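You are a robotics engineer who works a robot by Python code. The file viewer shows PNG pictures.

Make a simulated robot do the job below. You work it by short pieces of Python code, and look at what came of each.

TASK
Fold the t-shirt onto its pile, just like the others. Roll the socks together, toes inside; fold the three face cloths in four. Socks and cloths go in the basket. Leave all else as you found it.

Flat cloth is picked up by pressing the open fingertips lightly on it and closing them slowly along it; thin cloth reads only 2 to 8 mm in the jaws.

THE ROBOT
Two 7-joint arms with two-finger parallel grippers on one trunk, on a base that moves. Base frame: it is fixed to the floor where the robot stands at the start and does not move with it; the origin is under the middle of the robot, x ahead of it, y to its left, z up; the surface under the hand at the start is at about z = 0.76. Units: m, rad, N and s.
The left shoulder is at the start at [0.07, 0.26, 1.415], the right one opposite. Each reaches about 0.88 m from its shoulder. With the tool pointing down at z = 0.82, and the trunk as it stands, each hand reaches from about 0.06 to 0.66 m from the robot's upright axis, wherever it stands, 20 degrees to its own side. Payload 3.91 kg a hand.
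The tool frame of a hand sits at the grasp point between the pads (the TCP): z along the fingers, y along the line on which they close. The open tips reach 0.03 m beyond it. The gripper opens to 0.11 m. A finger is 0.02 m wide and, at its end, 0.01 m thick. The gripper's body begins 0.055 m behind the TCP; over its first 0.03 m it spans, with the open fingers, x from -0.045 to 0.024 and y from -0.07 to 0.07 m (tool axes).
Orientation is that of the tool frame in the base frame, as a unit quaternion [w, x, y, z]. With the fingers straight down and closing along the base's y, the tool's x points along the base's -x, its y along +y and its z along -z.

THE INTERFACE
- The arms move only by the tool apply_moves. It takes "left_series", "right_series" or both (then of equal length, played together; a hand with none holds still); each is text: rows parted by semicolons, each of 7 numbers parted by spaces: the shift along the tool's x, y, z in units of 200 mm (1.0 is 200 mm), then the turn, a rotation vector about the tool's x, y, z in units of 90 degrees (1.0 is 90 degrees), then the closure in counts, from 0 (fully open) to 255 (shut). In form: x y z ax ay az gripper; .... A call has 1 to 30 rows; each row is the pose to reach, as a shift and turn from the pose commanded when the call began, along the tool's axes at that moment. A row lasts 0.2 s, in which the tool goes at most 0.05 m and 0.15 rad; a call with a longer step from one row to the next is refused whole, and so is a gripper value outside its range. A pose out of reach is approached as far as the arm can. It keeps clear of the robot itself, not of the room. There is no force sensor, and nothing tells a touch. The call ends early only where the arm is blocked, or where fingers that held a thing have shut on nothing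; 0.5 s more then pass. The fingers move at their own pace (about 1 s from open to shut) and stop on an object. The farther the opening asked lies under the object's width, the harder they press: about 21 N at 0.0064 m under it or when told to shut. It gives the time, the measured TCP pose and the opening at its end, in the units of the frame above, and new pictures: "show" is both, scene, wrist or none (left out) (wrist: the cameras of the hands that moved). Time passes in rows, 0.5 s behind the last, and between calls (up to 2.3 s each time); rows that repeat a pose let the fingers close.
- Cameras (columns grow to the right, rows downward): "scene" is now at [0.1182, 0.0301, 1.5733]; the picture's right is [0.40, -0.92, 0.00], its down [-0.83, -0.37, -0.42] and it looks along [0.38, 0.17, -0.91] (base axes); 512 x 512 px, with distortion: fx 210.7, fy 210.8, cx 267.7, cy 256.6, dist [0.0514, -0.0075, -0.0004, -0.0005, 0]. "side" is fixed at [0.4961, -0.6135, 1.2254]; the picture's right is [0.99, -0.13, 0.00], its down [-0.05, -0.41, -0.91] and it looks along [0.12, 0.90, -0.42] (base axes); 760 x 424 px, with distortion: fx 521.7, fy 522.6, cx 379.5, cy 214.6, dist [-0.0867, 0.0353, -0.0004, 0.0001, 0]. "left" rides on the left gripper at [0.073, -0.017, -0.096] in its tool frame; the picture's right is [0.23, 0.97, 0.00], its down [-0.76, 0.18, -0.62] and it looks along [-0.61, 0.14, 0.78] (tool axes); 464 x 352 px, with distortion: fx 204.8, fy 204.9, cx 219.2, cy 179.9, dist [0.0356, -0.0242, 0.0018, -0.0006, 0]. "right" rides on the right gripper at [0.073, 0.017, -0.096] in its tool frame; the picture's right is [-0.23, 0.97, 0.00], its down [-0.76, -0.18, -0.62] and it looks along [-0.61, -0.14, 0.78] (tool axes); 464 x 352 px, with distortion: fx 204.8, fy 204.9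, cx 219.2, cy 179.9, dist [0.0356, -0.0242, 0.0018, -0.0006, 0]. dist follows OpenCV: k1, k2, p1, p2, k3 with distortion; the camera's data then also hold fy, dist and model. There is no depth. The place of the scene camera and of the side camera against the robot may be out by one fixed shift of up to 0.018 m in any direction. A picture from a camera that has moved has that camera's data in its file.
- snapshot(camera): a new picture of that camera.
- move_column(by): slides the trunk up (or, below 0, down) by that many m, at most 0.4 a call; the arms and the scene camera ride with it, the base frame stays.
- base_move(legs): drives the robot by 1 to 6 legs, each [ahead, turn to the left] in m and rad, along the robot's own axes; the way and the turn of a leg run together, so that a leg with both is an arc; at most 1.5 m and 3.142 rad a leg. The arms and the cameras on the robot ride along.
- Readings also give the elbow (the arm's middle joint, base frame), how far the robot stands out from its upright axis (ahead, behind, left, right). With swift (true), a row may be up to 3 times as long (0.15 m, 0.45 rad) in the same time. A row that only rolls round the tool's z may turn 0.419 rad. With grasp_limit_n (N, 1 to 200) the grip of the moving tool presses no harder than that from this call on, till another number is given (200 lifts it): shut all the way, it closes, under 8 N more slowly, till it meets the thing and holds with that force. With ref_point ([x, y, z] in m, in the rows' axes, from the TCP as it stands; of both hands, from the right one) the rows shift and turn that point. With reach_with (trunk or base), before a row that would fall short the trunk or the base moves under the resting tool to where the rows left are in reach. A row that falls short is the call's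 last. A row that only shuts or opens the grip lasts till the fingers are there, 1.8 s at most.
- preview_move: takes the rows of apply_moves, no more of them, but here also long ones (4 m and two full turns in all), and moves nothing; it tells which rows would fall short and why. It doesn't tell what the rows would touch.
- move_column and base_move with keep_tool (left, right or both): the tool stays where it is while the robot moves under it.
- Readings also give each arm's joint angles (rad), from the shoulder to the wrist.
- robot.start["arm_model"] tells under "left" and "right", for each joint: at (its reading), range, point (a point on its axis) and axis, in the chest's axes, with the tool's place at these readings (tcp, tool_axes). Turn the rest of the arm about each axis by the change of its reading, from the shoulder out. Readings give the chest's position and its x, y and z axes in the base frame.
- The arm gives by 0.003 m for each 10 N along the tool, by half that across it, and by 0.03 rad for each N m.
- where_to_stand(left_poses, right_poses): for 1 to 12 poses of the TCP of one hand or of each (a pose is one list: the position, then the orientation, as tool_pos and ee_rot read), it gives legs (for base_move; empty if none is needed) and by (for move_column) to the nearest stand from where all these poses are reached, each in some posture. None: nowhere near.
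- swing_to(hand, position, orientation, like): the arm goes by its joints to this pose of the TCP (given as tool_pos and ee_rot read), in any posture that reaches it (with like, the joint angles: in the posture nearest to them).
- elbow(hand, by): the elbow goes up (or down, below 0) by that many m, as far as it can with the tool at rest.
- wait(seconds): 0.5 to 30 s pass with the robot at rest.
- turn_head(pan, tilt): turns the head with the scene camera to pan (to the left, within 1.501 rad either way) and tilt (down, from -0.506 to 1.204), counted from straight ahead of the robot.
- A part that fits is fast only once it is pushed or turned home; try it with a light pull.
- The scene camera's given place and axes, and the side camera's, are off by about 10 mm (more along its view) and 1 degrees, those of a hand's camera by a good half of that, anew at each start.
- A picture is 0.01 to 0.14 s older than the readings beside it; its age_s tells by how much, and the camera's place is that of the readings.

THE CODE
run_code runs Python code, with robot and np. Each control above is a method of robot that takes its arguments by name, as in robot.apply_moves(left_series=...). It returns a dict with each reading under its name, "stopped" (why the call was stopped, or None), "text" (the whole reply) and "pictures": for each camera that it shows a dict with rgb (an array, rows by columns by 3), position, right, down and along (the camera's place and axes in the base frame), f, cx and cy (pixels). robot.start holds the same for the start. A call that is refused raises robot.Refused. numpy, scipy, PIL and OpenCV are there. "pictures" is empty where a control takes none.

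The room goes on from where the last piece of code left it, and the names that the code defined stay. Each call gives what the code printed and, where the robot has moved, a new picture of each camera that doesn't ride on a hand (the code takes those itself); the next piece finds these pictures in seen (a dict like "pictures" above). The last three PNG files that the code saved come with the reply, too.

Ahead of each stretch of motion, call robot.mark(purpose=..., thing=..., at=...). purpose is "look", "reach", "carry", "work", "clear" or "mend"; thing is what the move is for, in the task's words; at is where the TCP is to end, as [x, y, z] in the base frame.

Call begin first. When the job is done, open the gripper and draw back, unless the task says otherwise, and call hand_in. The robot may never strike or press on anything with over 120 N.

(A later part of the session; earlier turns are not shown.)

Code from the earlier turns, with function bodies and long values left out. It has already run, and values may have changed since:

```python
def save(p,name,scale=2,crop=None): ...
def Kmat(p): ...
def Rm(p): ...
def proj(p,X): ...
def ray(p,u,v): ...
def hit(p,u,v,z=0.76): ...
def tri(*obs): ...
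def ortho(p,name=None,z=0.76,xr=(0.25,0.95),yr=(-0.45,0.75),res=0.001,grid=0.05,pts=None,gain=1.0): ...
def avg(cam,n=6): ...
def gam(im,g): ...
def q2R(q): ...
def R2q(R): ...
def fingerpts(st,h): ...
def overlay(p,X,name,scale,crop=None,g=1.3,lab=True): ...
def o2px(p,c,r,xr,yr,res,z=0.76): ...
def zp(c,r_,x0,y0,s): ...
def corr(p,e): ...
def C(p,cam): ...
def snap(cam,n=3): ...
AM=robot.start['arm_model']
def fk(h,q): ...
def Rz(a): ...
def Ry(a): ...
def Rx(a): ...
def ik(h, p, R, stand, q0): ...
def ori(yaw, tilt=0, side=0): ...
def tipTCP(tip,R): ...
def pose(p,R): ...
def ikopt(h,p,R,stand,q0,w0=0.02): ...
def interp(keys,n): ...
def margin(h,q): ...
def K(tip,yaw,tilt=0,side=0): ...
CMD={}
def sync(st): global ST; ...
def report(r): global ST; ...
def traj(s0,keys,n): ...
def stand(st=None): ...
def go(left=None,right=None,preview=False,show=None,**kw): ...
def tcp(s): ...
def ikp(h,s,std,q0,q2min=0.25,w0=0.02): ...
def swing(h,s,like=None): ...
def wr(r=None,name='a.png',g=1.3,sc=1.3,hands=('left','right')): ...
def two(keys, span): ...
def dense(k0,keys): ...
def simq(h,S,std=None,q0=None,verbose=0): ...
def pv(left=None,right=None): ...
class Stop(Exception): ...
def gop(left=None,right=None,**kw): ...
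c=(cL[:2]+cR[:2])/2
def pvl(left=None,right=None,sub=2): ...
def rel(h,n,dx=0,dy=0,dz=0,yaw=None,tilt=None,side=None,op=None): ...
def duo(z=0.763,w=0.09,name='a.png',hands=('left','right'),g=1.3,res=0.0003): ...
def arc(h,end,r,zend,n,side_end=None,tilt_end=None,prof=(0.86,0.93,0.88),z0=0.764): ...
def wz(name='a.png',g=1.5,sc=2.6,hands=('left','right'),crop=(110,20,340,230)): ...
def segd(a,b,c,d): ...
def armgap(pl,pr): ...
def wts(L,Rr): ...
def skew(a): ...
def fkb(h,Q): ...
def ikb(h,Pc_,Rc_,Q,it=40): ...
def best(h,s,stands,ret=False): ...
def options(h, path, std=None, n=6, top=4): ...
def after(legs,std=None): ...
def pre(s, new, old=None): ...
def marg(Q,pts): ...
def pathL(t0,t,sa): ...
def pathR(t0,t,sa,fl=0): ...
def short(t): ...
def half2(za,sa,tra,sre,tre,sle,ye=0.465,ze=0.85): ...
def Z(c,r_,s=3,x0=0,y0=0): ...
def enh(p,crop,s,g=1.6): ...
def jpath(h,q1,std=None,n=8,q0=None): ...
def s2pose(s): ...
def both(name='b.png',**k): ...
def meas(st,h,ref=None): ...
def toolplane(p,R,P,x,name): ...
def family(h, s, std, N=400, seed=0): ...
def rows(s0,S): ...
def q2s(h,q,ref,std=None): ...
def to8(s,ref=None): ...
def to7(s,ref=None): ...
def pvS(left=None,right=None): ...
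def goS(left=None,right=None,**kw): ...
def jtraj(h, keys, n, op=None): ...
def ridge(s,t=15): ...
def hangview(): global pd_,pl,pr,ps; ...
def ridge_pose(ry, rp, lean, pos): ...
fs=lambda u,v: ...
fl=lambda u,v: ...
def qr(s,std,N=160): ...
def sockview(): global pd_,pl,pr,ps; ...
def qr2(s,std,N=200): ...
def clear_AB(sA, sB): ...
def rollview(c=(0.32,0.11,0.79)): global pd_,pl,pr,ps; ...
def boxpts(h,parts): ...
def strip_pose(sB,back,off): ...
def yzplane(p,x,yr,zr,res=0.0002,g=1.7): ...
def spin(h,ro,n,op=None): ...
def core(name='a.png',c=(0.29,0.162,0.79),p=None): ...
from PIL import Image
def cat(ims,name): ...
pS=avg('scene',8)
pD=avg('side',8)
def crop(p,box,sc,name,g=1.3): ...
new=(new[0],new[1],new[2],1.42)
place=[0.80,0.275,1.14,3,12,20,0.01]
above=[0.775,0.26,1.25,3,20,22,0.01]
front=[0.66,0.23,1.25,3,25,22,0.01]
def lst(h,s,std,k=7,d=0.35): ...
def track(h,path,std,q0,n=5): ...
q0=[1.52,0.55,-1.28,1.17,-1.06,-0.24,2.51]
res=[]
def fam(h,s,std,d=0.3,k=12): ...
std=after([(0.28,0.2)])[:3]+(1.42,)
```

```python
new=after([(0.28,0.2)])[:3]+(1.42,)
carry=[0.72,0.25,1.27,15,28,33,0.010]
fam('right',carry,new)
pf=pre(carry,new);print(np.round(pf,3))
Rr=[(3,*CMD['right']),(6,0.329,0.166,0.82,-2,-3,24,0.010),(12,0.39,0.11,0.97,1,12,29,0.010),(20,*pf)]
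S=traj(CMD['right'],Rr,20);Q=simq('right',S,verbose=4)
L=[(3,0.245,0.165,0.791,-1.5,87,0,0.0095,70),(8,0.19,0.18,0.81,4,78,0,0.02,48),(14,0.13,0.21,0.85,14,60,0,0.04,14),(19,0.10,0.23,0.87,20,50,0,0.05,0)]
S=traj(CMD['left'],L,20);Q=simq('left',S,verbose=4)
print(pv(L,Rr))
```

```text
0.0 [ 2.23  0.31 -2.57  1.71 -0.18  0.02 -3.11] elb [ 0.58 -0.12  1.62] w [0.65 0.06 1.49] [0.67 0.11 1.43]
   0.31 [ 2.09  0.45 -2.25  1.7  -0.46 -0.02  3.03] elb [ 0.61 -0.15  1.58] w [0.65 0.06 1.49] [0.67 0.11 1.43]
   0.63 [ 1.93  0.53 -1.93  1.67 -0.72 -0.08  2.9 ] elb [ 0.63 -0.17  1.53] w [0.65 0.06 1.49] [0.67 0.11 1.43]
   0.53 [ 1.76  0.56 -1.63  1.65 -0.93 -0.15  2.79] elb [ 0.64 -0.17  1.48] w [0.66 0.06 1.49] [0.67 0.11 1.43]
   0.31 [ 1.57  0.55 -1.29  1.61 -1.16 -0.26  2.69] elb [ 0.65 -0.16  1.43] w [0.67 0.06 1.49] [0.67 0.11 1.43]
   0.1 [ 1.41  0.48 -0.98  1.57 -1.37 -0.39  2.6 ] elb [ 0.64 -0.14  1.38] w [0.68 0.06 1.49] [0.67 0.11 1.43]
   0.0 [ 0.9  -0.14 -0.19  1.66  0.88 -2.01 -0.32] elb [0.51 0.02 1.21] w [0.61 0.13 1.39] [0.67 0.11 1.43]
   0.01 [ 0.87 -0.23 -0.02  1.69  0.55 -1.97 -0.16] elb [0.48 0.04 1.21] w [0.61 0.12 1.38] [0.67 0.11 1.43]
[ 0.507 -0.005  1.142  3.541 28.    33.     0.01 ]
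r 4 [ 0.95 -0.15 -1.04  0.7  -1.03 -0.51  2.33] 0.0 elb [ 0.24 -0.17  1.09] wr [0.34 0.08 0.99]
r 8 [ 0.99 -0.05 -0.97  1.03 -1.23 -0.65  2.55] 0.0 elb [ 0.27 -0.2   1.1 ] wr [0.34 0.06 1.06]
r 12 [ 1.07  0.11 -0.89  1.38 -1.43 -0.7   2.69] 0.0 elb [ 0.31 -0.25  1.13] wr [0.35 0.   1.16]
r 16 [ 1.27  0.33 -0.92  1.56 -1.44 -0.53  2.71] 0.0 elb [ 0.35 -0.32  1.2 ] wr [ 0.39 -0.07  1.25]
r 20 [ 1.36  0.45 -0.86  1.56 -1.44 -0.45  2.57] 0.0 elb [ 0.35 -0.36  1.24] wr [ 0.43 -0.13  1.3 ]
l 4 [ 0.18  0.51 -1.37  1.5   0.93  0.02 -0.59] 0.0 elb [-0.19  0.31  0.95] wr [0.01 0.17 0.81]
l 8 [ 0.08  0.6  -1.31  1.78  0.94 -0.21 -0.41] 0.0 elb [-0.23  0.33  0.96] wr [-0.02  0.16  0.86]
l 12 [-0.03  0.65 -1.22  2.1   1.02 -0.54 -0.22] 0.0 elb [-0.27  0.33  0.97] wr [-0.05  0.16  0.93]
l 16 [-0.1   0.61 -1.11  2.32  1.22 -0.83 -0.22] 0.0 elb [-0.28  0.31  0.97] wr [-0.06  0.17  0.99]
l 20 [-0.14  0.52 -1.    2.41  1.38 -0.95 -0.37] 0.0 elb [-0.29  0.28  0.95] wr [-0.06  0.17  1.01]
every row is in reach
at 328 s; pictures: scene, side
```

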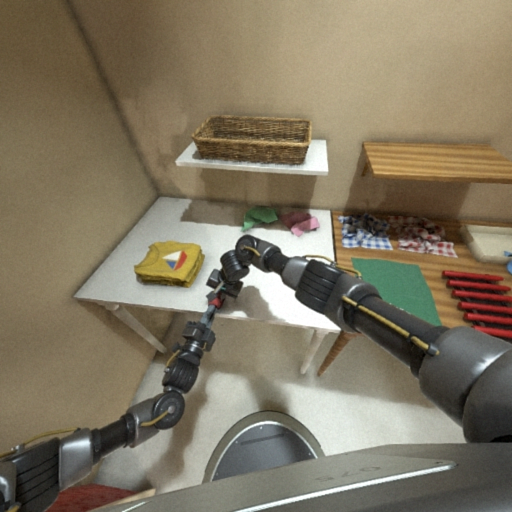

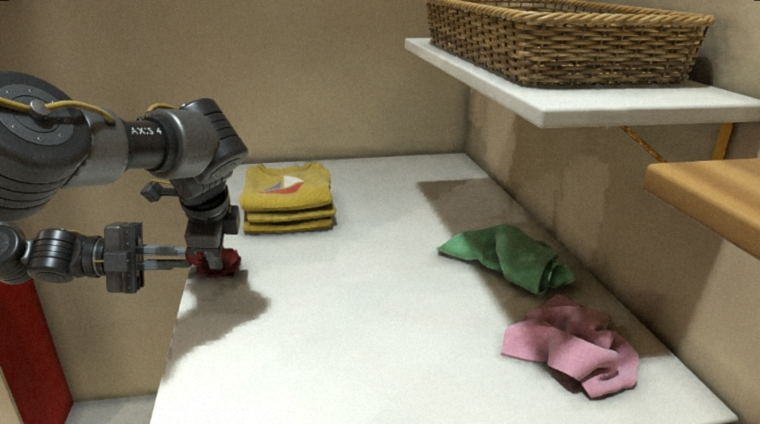

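```python
L=[(3,0.245,0.165,0.791,-1.5,87,0,0.0095,70),(8,0.195,0.19,0.81,4,78,0,0.02,48),(14,0.165,0.24,0.855,14,60,0,0.04,14),(19,0.16,0.27,0.88,20,50,0,0.05,0)]
robot.mark(purpose='carry',thing='rolled socks (to the basket)',at=tcp(pf))
r=gop(L,Rr)
print(r['right_opening'])
c=CMD['right'][:3]
rollview(c)
```

```text
t 330.7 stopped: stopped in row 11 (left hand): the arm was blocked; the commanded pose is now the measured one base [-0.1809, -0.1294, 0.35] chest z 1.2923
  left tip [ 0.1919  0.1932  0.8145  4.4997 76.5481  0.      0.0304 44.7404] err mm [ 31.9 -76.8 -65.5] q [ 0.09  0.63 -1.3   1.82  0.92 -0.26 -0.35] elb [-0.234, 0.338, 0.971]
  right tip [ 0.3465  0.1494  0.88   -1.2675  1.9428 25.7875  0.0139] err mm [-160.1  154.3 -262.1] q [ 0.98 -0.03 -0.93  1.1  -1.27 -0.68  2.58] elb [0.271, -0.204, 1.098]
t: 330.7
left_tool_pos: [0.1628, 0.1909, 0.8215]
left_ee_rot: [0.563, 0.27, 0.737, 0.258]
left_opening: 0.0304
left_joint angles: [0.093, 0.628, -1.304, 1.815, 0.925, -0.255, -0.346]
left_elbow: [-0.234, 0.338, 0.971]
right_tool_pos: [0.3453, 0.1364, 0.907]
right_ee_rot: [0.019, 0.007, 0.975, 0.223]
right_opening: 0.0139
right_joint angles: [0.983, -0.026, -0.934, 1.1, -1.272, -0.681, 2.583]
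right_elbow: [0.271, -0.204, 1.098]
left joints allow a turn about the tool's z of: [2.793, -3.491]
right joints allow a turn about the tool's z of: [0.873, -6.283]
trunk travel left (down, up): [-0.802, 0.138]
robot x, y, heading: [-0.1809, -0.1294, 0.35]
stands out: [0.63, 0.28, 0.53, 0.33]
chest position: [-0.1766, -0.1294, 1.2923]
chest axes: [[0.9383, 0.3457, -0.0003], [-0.3457, 0.9383, 0.0002], [0.0004, -0.0001, 1.0]]
head pan, tilt: [-0.148, 0.848]
stopped in row 11 (left hand): the arm was blocked; the commanded pose is now the measured one
Traceback (most recent call last):
  File "code176", line 4, in <module>
    r=gop(L,Rr)
  File "code24", line 15, in gop
    if r['stopped']: raise Stop(r['stopped'])
                     ^^^^^^^^^^^^^^^^^^^^^^^^
Stop: stopped in row 11 (left hand): the arm was blocked; the commanded pose is now the measured one
at 331 s; pictures: scene, side
```

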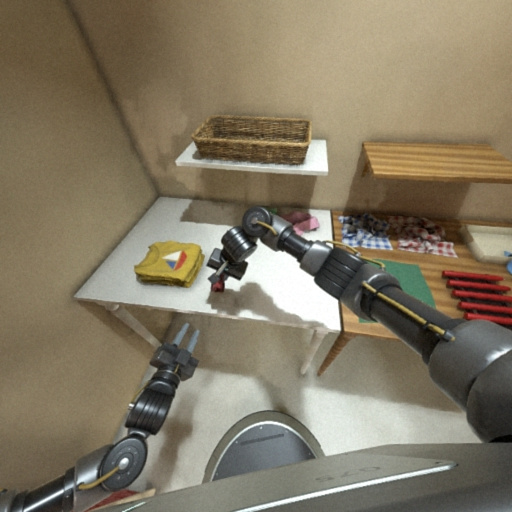

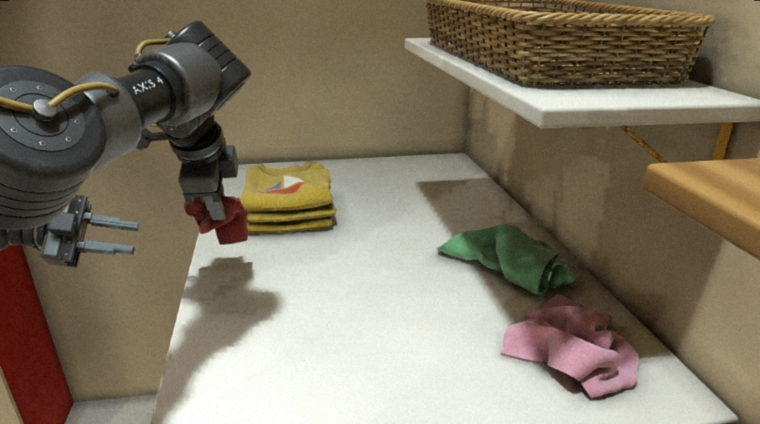

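```python
robot.mark(purpose='look',thing='what blocked the left elbow',at=tcp(CMD['left']))
r=robot.turn_head(pan=1.45,tilt=1.1);sync(r)
pH=avg('scene',6)
Image.fromarray(np.array(gam(pH['rgb'],1.3)).astype(np.uint8)).resize((1280,1280),Image.BICUBIC).save('a.png')
print(pH['position'],pH['along'])
```

```text
[-0.1478 -0.0363  1.4533] [-0.1044  0.4406 -0.8916]
at 334 s; pictures: scene, side, a.png
```

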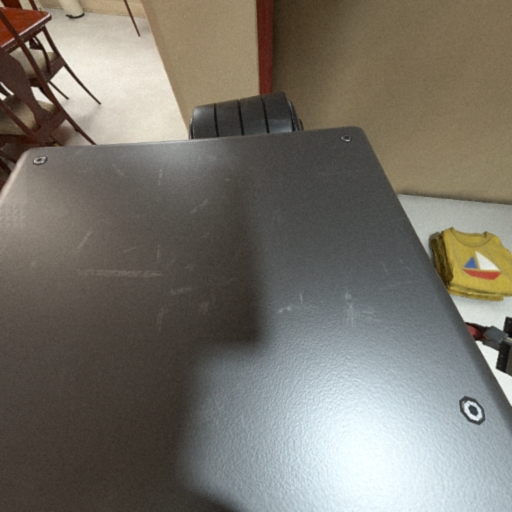

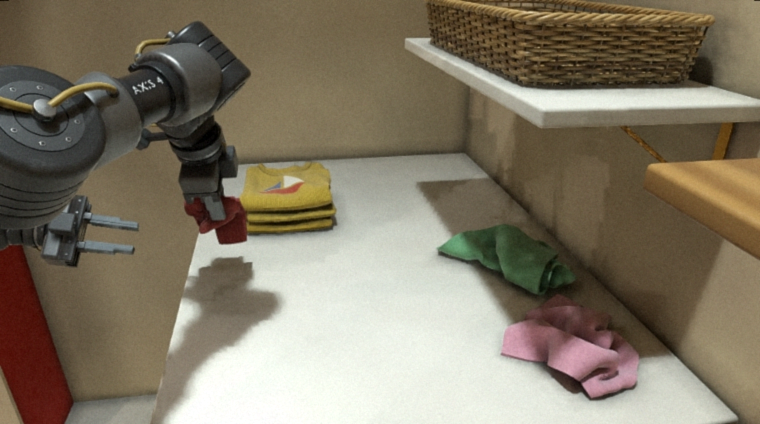

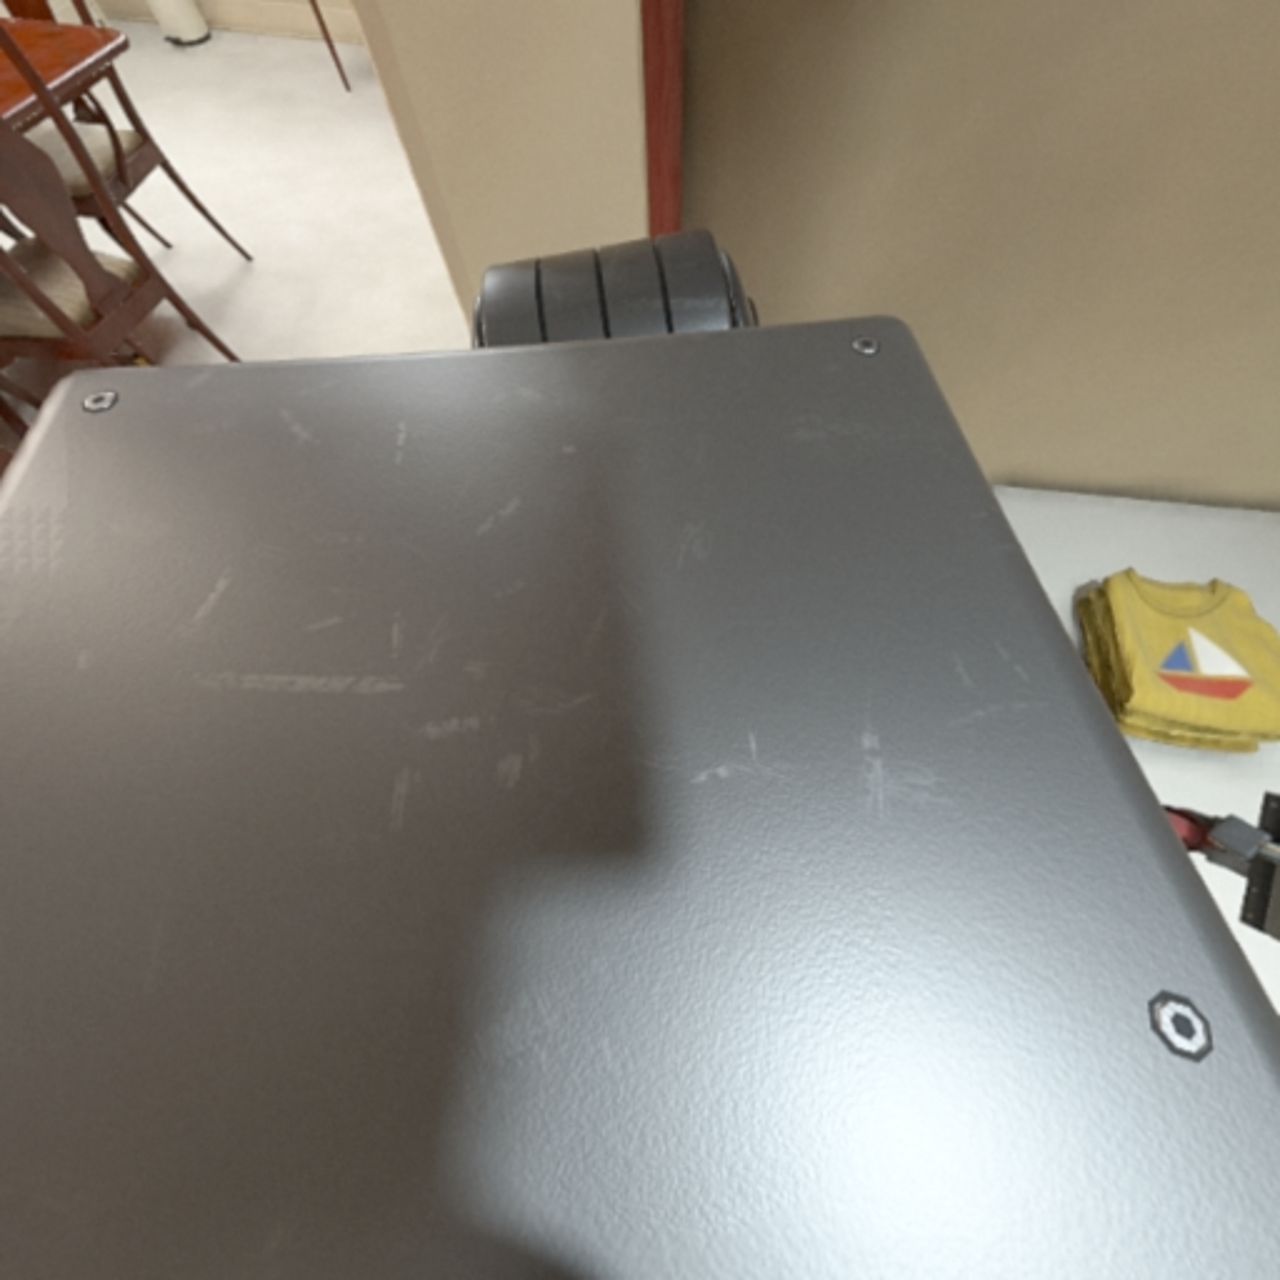

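```python
def azline(p,uvs):
    out=[]
    for u,v in uvs:
        o=np.array(p['position']);a=hit(p,u,v,0.3);d=a-o;out.append(np.degrees(np.arctan2(d[1],d[0])))
    return np.round(o,3),np.round(out,1)
print(azline(pH,[(256.5,2),(258.5,60),(260,92)]), azline(pH,[(273,2),(272,60)]), azline(pH,[(150,20),(185,130)]))
print(azline(pD,[(1,368),(28,420)]),azline(pD,[(32,280),(72,400)]))
print(hit(pD,73,402,0.0))
crop(pS,(0,440,200,512),6,'a.png');crop(pD,(0,240,140,424),5,'b.png')
```

```text
(array([-0.148, -0.036,  1.453]), array([105.2, 105.2, 105.1])) (array([-0.148, -0.036,  1.453]), array([102.4, 102.4])) (array([-0.148, -0.036,  1.453]), array([124. , 124.8]))
(array([ 0.496, -0.614,  1.225]), array([126.8, 126.4])) (array([ 0.496, -0.614,  1.225]), array([121.6, 121.7]))
[-0.3295  0.7263  0.    ]
at 334 s; pictures: a.png, b.png
```

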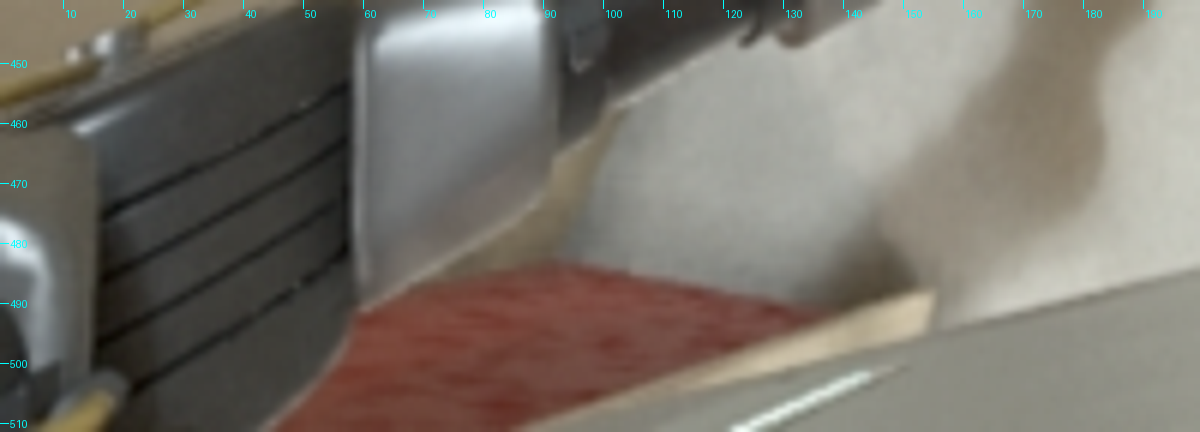

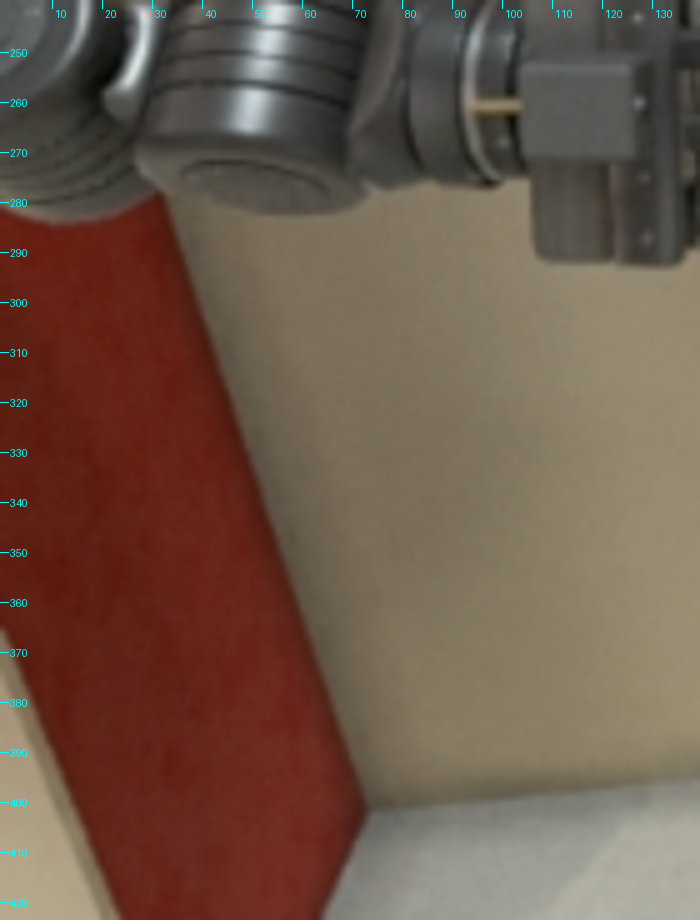

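```python
CMD['left'][6]=0.03;CMD['right'][6]=0.010
L=[(4,0.225,0.185,0.84,5,72,0,0.035,34),(12,0.28,0.22,0.93,14,56,0,0.05,0)]
Rr=[(4,0.39,0.11,0.97,1,12,29,0.010),(12,*pf)]
S=traj(CMD['left'],L,12);Q=simq('left',S,verbose=1)
print(pv(L,Rr))
S2=go(L,Rr,preview=True);print([round(clear_AB(a,b),3) for a,b in zip(S2['right'],S2['left'])])
```

```text
l 1 [ 0.1   0.63 -1.3   1.83  0.92 -0.28 -0.33] 0.0 elb [-0.23  0.34  0.97] wr [-0.02  0.17  0.87]
l 2 [ 0.12  0.62 -1.28  1.86  0.9  -0.34 -0.3 ] 0.0 elb [-0.22  0.34  0.97] wr [-0.01  0.17  0.88]
l 3 [ 0.13  0.61 -1.27  1.89  0.88 -0.4  -0.26] 0.0 elb [-0.22  0.34  0.97] wr [0.01 0.17 0.89]
l 4 [ 0.15  0.6  -1.25  1.92  0.85 -0.47 -0.22] 0.0 elb [-0.21  0.34  0.97] wr [0.02 0.17 0.91]
l 5 [ 0.17  0.6  -1.23  1.95  0.84 -0.55 -0.17] 0.0 elb [-0.2   0.34  0.97] wr [0.03 0.17 0.92]
l 6 [ 0.19  0.59 -1.2   1.99  0.82 -0.65 -0.11] 0.0 elb [-0.19  0.34  0.97] wr [0.04 0.17 0.94]
l 7 [ 0.22  0.58 -1.16  2.04  0.81 -0.76 -0.04] 0.0 elb [-0.18  0.34  0.97] wr [0.05 0.17 0.97]
l 8 [ 0.24  0.56 -1.12  2.07  0.8  -0.88  0.03] 0.0 elb [-0.17  0.34  0.97] wr [0.07 0.17 0.99]
l 9 [ 0.27  0.54 -1.08  2.1   0.79 -0.99  0.09] 0.0 elb [-0.16  0.34  0.97] wr [0.08 0.17 1.01]
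l 10 [ 0.3   0.52 -1.04  2.12  0.8  -1.09  0.14] 0.0 elb [-0.15  0.33  0.97] wr [0.09 0.17 1.03]
l 11 [ 0.32  0.5  -1.02  2.13  0.81 -1.17  0.17] 0.0 elb [-0.14  0.33  0.97] wr [0.1  0.17 1.04]
l 12 [ 0.33  0.49 -1.    2.13  0.82 -1.21  0.18] 0.0 elb [-0.13  0.33  0.97] wr [0.1  0.18 1.05]
every row is in reach
left max step [0.019 0.117]
right max step [0.037 0.057]
every row is in reach
[np.float64(0.161), np.float64(0.171), np.float64(0.186), np.float64(0.201), np.float64(0.215), np.float64(0.229), np.float64(0.237), np.float64(0.244), np.float64(0.253), np.float64(0.263), np.float64(0.272), np.float64(0.278)]
at 334 s; pictures: scene, side
```

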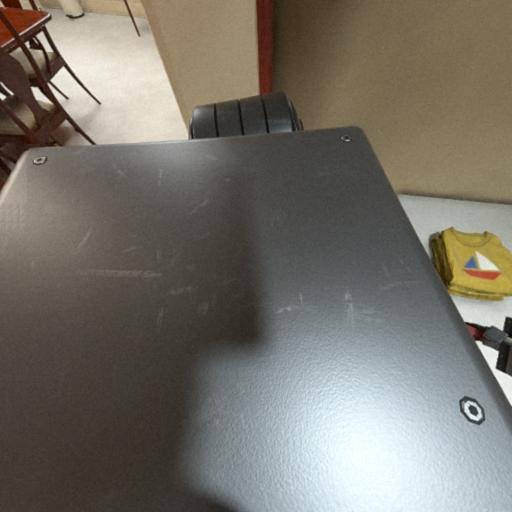

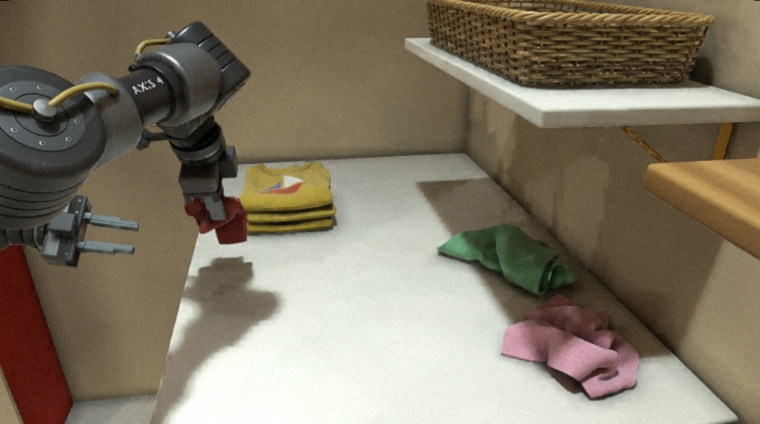

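```python
pl=avg('left');ps=avg('side');pr=avg('right')
c=np.array([0.34,0.15,0.875])
A=yzplane(pl,0.33,(0.09,0.21),(0.82,0.94))
u=proj(ps,c[None])[0]
B=Image.fromarray(np.array(gam(ps['rgb'],1.7)).astype(np.uint8)).crop((int(u[0])-45,int(u[1])-40,int(u[0])+45,int(u[1])+40)).resize((720,640),Image.BICUBIC)
cat([A,B],'a.png')
```

```text
at 334 s; pictures: a.png
```

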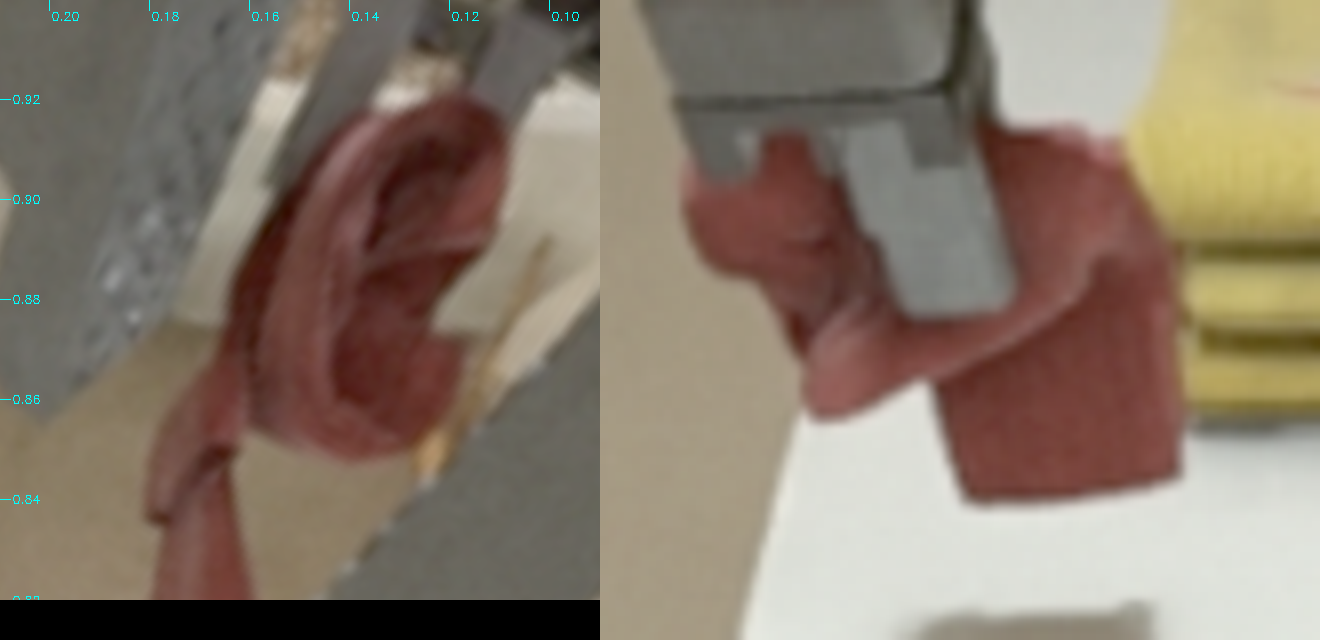

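```python
carry=[0.72,0.24,1.285,15,28,33,0.010];pf=pre(carry,new)
Rr=[(4,0.39,0.11,0.975,1,12,29,0.010),(12,*pf)]
robot.mark(purpose='carry',thing='rolled socks (to the basket)',at=tcp(pf))
r=gop(L,Rr);print(r['right_opening'])
r=robot.turn_head(pan=-0.35,tilt=0.65);sync(r)
r=robot.move_column(by=round(1.42-r['chest position'][2],3));sync(r);report(r)
```

```text
t 336.6 stopped: None base [-0.1809, -0.1294, 0.35] chest z 1.2919
  left tip [ 0.2795  0.2205  0.9299 13.9446 55.8698  0.      0.0491  0.0324] err mm [-0.5  0.5 -0.1] q [ 0.33  0.49 -0.99  2.13  0.79 -1.21  0.19] elb [-0.135, 0.328, 0.969]
  right tip [ 0.5035 -0.0147  1.1585  3.5336 28.3266 32.9483  0.0138] err mm [-1.2  0.2  1.2] q [ 1.55  0.56 -1.18  1.64 -1.26 -0.28  2.69] elb [0.355, -0.398, 1.296]
0.0138
t 341.9 stopped: None base [-0.1809, -0.1294, 0.35] chest z 1.4195
  left tip [ 0.28    0.2202  1.0574 13.8802 55.8763  0.      0.0491  0.0968] err mm [0. 0. 0.] q [ 0.33  0.48 -0.99  2.13  0.8  -1.21  0.18] elb [-0.134, 0.327, 1.097]
  right tip [ 0.5039 -0.0146  1.2852  3.4525 28.1615 32.9397  0.0138] err mm [0. 0. 0.] q [ 1.54  0.56 -1.18  1.64 -1.26 -0.28  2.69] elb [0.355, -0.398, 1.423]
at 342 s; pictures: scene, side
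```

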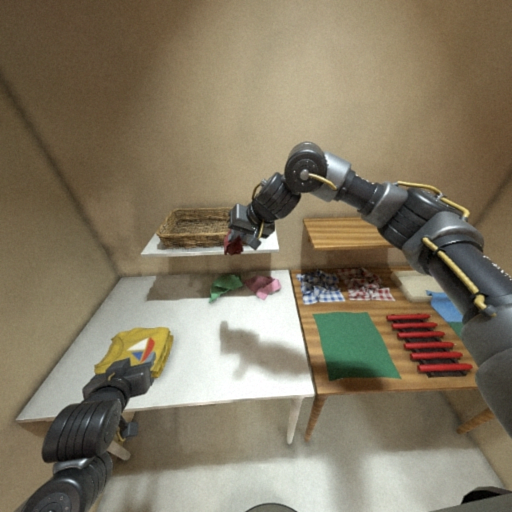

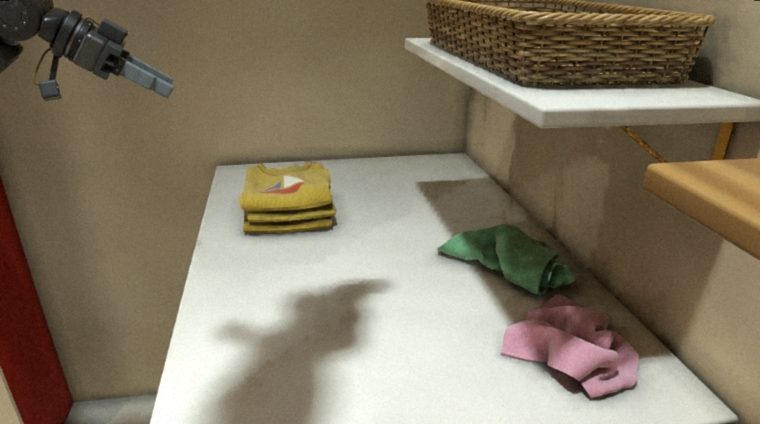

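```python
pR1=avg('right');pS1=avg('scene');pL1=avg('left')
robot.mark(purpose='carry',thing='rolled socks (to the basket)',at=tcp(carry))
r=robot.base_move(legs=[[0.28,0.2]]);sync(r);report(r);print(r['right_opening'])
pR2=avg('right');pS2=avg('scene');pL2=avg('left')
crop(pR1,(0,0,464,352),3,'a.png');crop(pR2,(0,0,464,352),3,'b.png');crop(pL2,(0,0,464,352),3,'c.png')
```

```text
t 344.6 stopped: None base [0.0716, -0.0114, 0.547] chest z 1.4196
  left tip [ 0.4531  0.4212  1.058  24.8523 55.914   0.      0.0491  0.0198] err mm [0. 0. 0.] q [ 0.33  0.48 -0.99  2.13  0.8  -1.21  0.19] elb [0.027, 0.447, 1.097]
  right tip [ 0.7184  0.2337  1.2867 14.6161 28.2581 33.0212  0.0138] err mm [0. 0. 0.] q [ 1.55  0.56 -1.18  1.64 -1.26 -0.28  2.69] elb [0.647, -0.17, 1.423]
0.0138
at 346 s; pictures: scene, side, a.png, b.png, c.png
```

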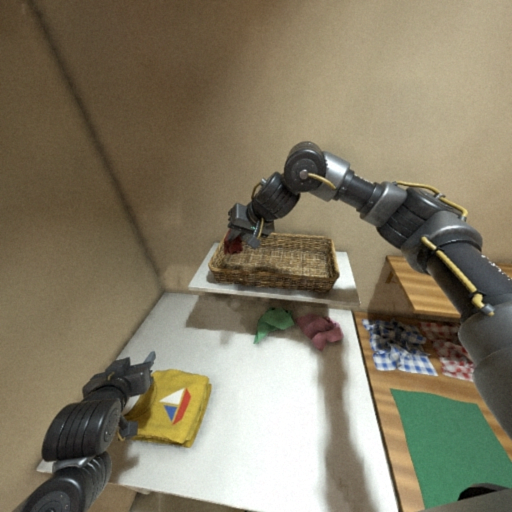

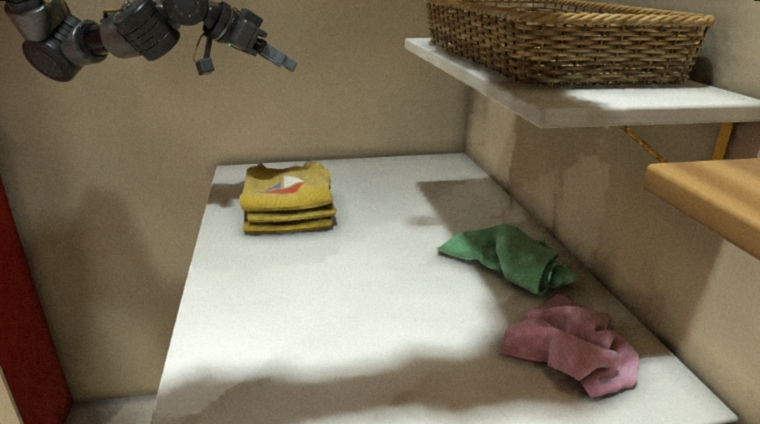

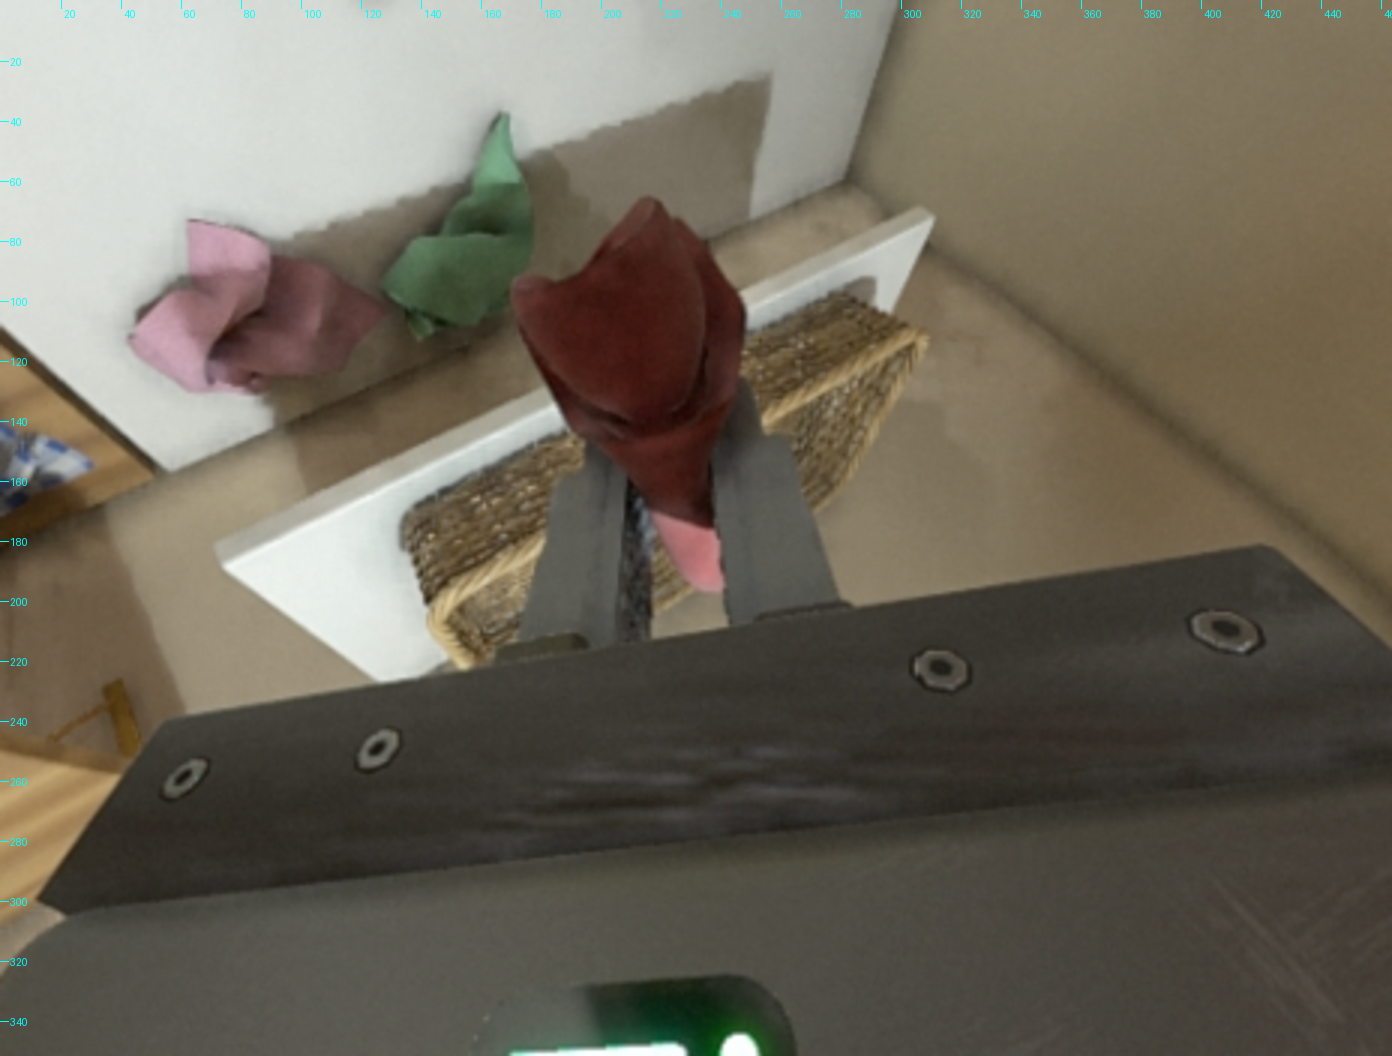

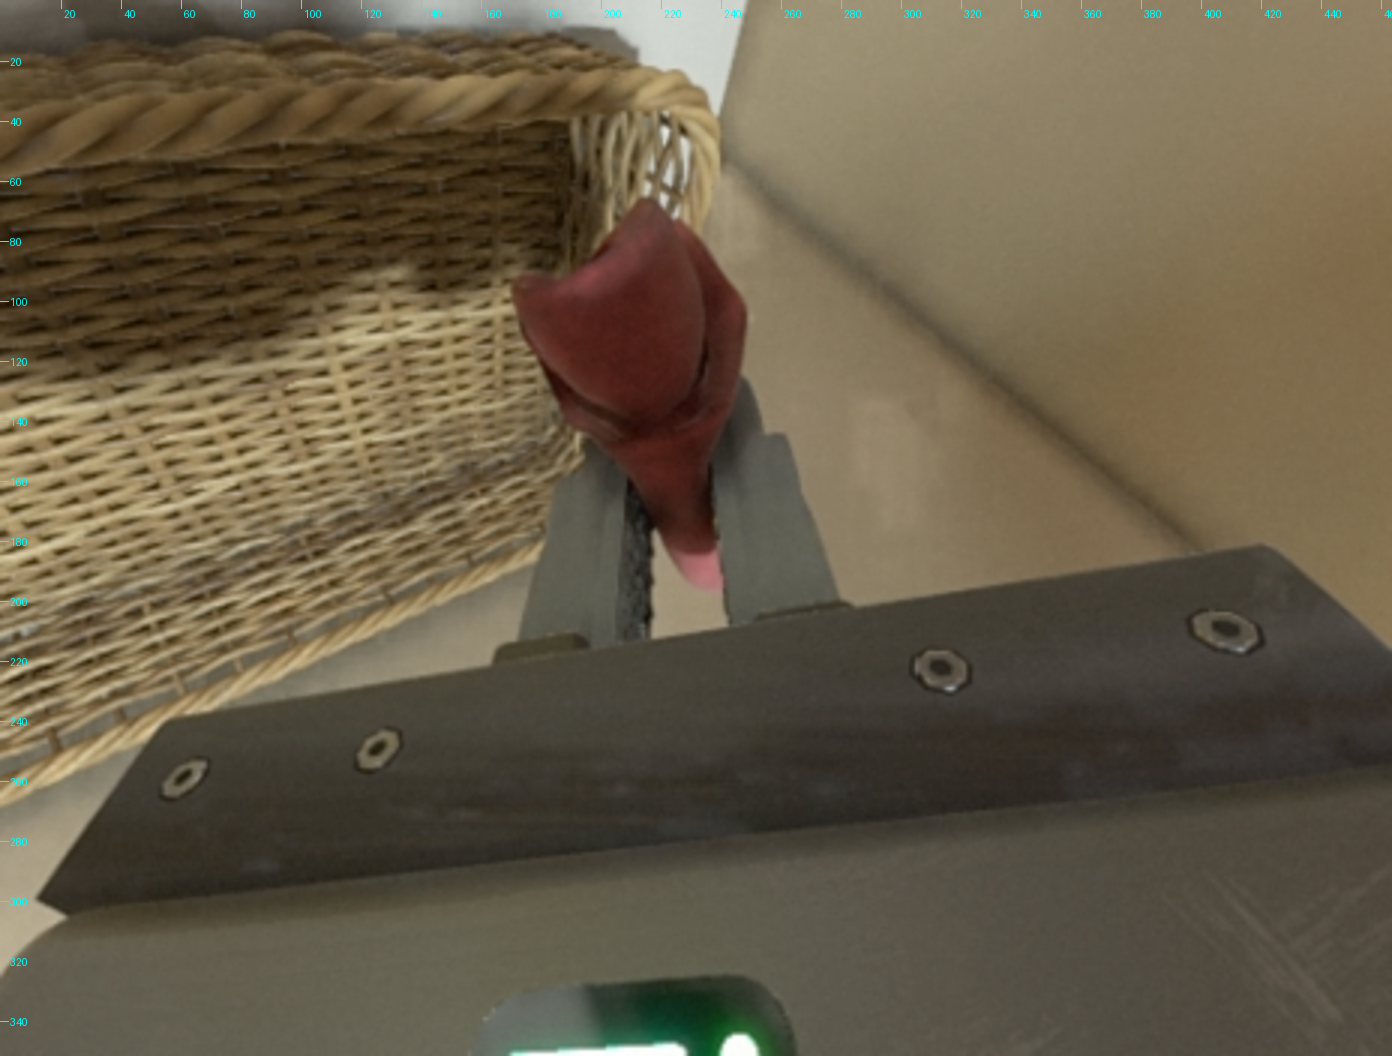

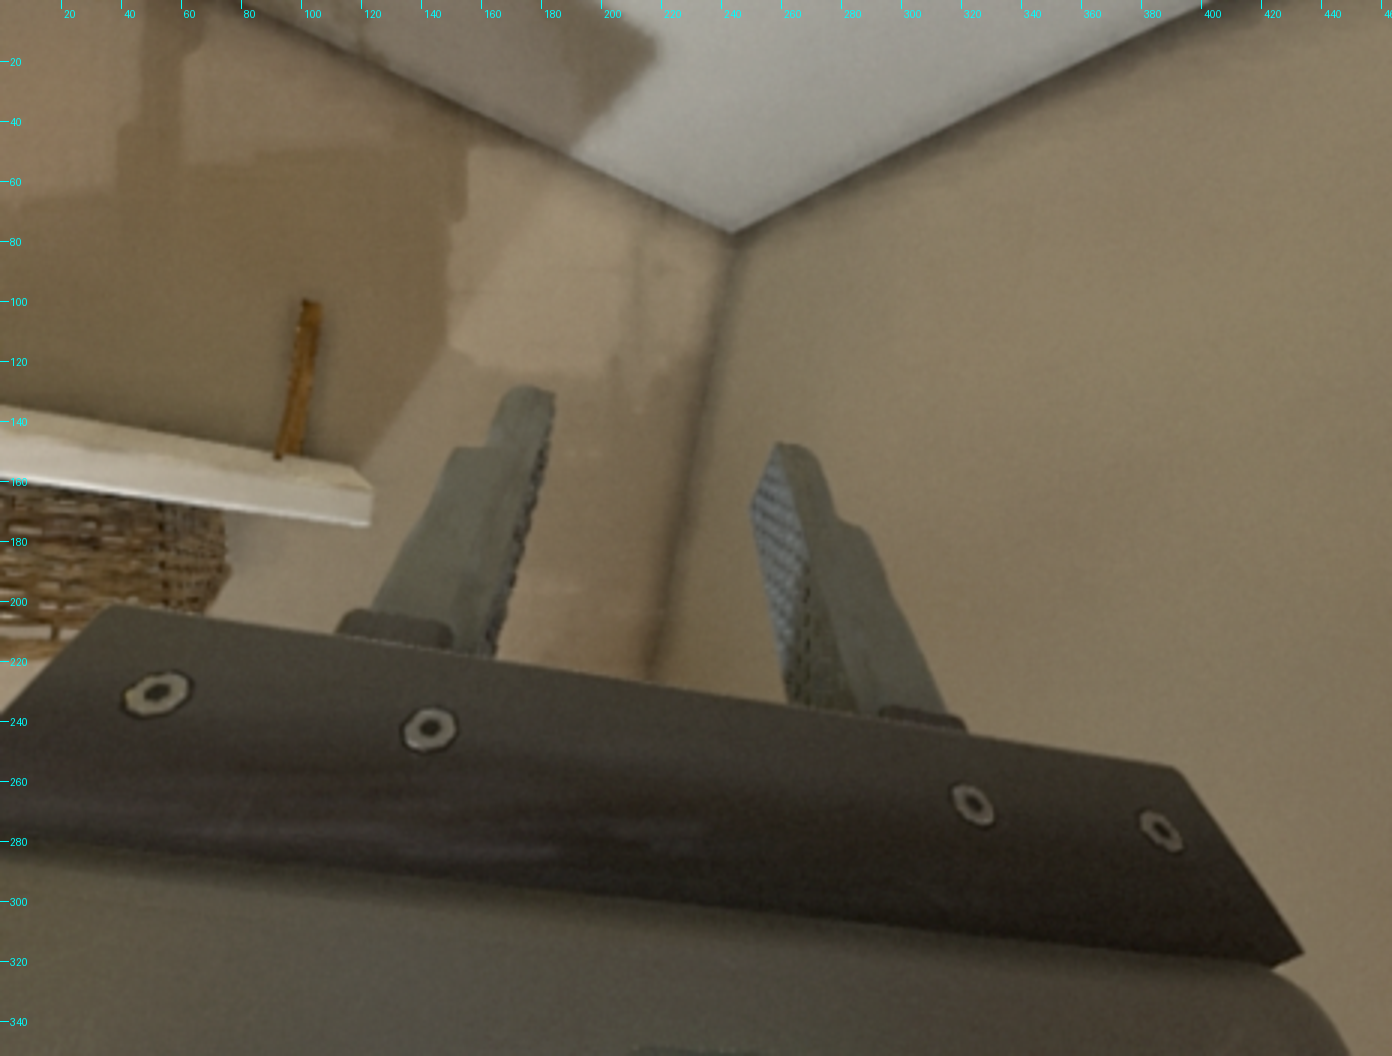

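```python
print('shelf FL top',tri((pR1,311.3,71.8),(pL2,122.8,174.3)))
print('shelf FL bot',tri((pR1,306.3,68.6),(pL2,123.8,162.3)))
print('rim FL',tri((pR1,305.5,112.5),(pR2,228,31)))
print('shelf FR top', hit(pR1,74.5,188,1.108))
A=ortho(pR2,None,z=1.19,xr=(0.65,1.0),yr=(0.0,0.40),res=0.0006,grid=0.02,gain=1.3)
B=ortho(pR2,None,z=1.115,xr=(0.65,1.0),yr=(0.0,0.40),res=0.0006,grid=0.02,gain=1.5)
cat([A,B],'a.png')
A=ortho(pS2,None,z=1.19,xr=(0.65,1.0),yr=(-0.15,0.42),res=0.0008,grid=0.05,gain=1.3)
B=ortho(pS2,None,z=1.115,xr=(0.65,1.0),yr=(-0.15,0.42),res=0.0008,grid=0.05,gain=1.5)
cat([A,B],'b.png')
```

```text
shelf FL top (array([0.6643, 0.3937, 1.1085]), [array([-1.5, -0.2]), array([1.1, 2.1])])
shelf FL bot (array([0.6654, 0.3933, 1.0916]), [array([-2. , -0.4]), array([1.4, 2.9])])
rim FL (array([0.6847, 0.3034, 1.1903]), [array([-0.1,  0.1]), array([ 0.3, -0.1])])
shelf FR top [ 0.7055 -0.1517  1.108 ]
at 346 s; pictures: a.png, b.png
```

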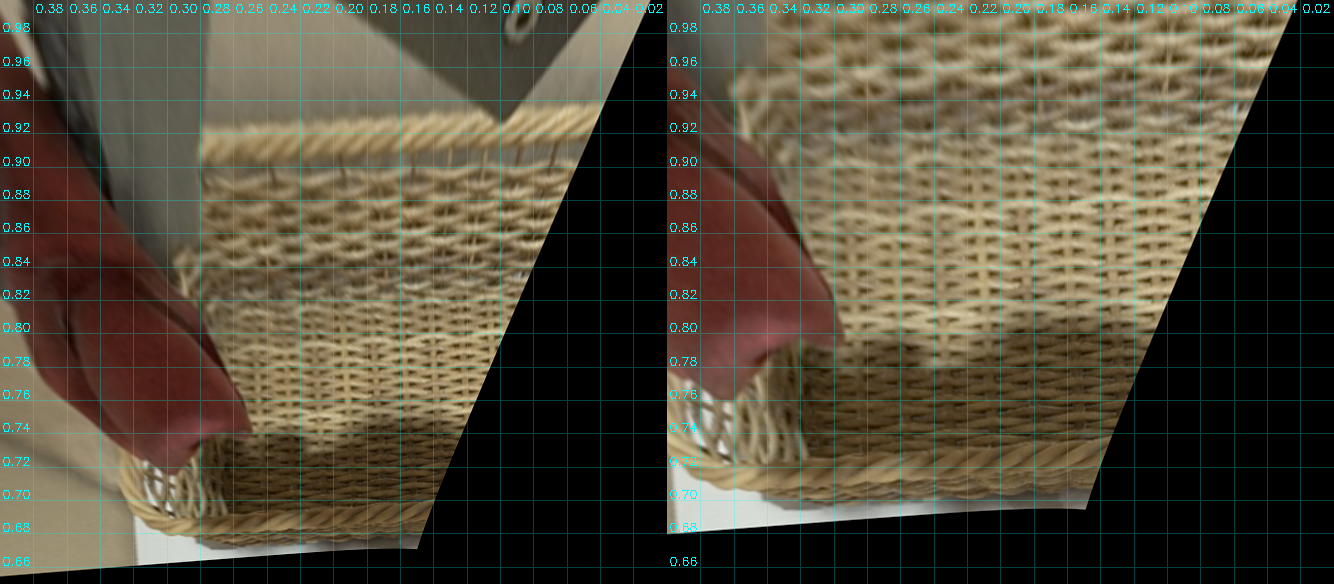

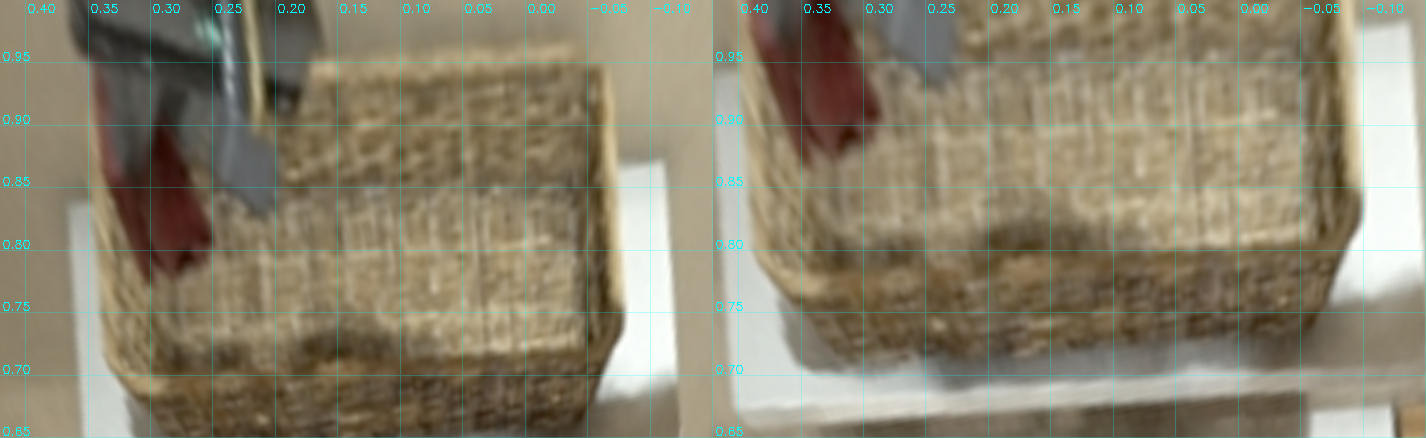

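```python
CMD['right'][6]=0.010
K1=[(4,0.775,0.195,1.265,8,20,27,0.010),(9,0.80,0.175,1.20,4,11,20,0.010)]
K2=[(5,0.803,0.235,1.162,4,9,21,0.010),(9,0.805,0.277,1.141,4,8,22,0.010)]
KK=K1+[(k[0]+9,*k[1:]) for k in K2]
S=traj(CMD['right'],KK,18);Q=simq('right',S,verbose=3)
print(pv(right=KK))
```

```text
r 3 [ 1.58  0.55 -1.21  1.44 -1.33 -0.21  2.68] 0.0 elb [ 0.65 -0.17  1.43] wr [0.71 0.09 1.45]
r 6 [ 1.59  0.5  -1.27  1.24 -1.39 -0.16  2.65] 0.0 elb [ 0.64 -0.15  1.44] wr [0.74 0.09 1.44]
r 9 [ 1.57  0.45 -1.32  1.06 -1.39 -0.12  2.59] 0.0 elb [ 0.64 -0.13  1.43] wr [0.77 0.1  1.4 ]
r 12 [ 1.55  0.35 -1.35  0.89 -1.33 -0.09  2.52] 0.0 elb [ 0.63 -0.09  1.42] wr [0.77 0.13 1.38]
r 15 [ 1.55  0.19 -1.42  0.61 -1.26 -0.01  2.41] 0.0 elb [ 0.61 -0.04  1.42] wr [0.78 0.17 1.36]
r 18 [ 1.58 -0.02 -1.79  0.27 -1.13  0.38  2.42] 0.0 elb [0.57 0.03 1.42] wr [0.78 0.19 1.34]
every row is in reach
at 346 s; pictures: scene, side
```

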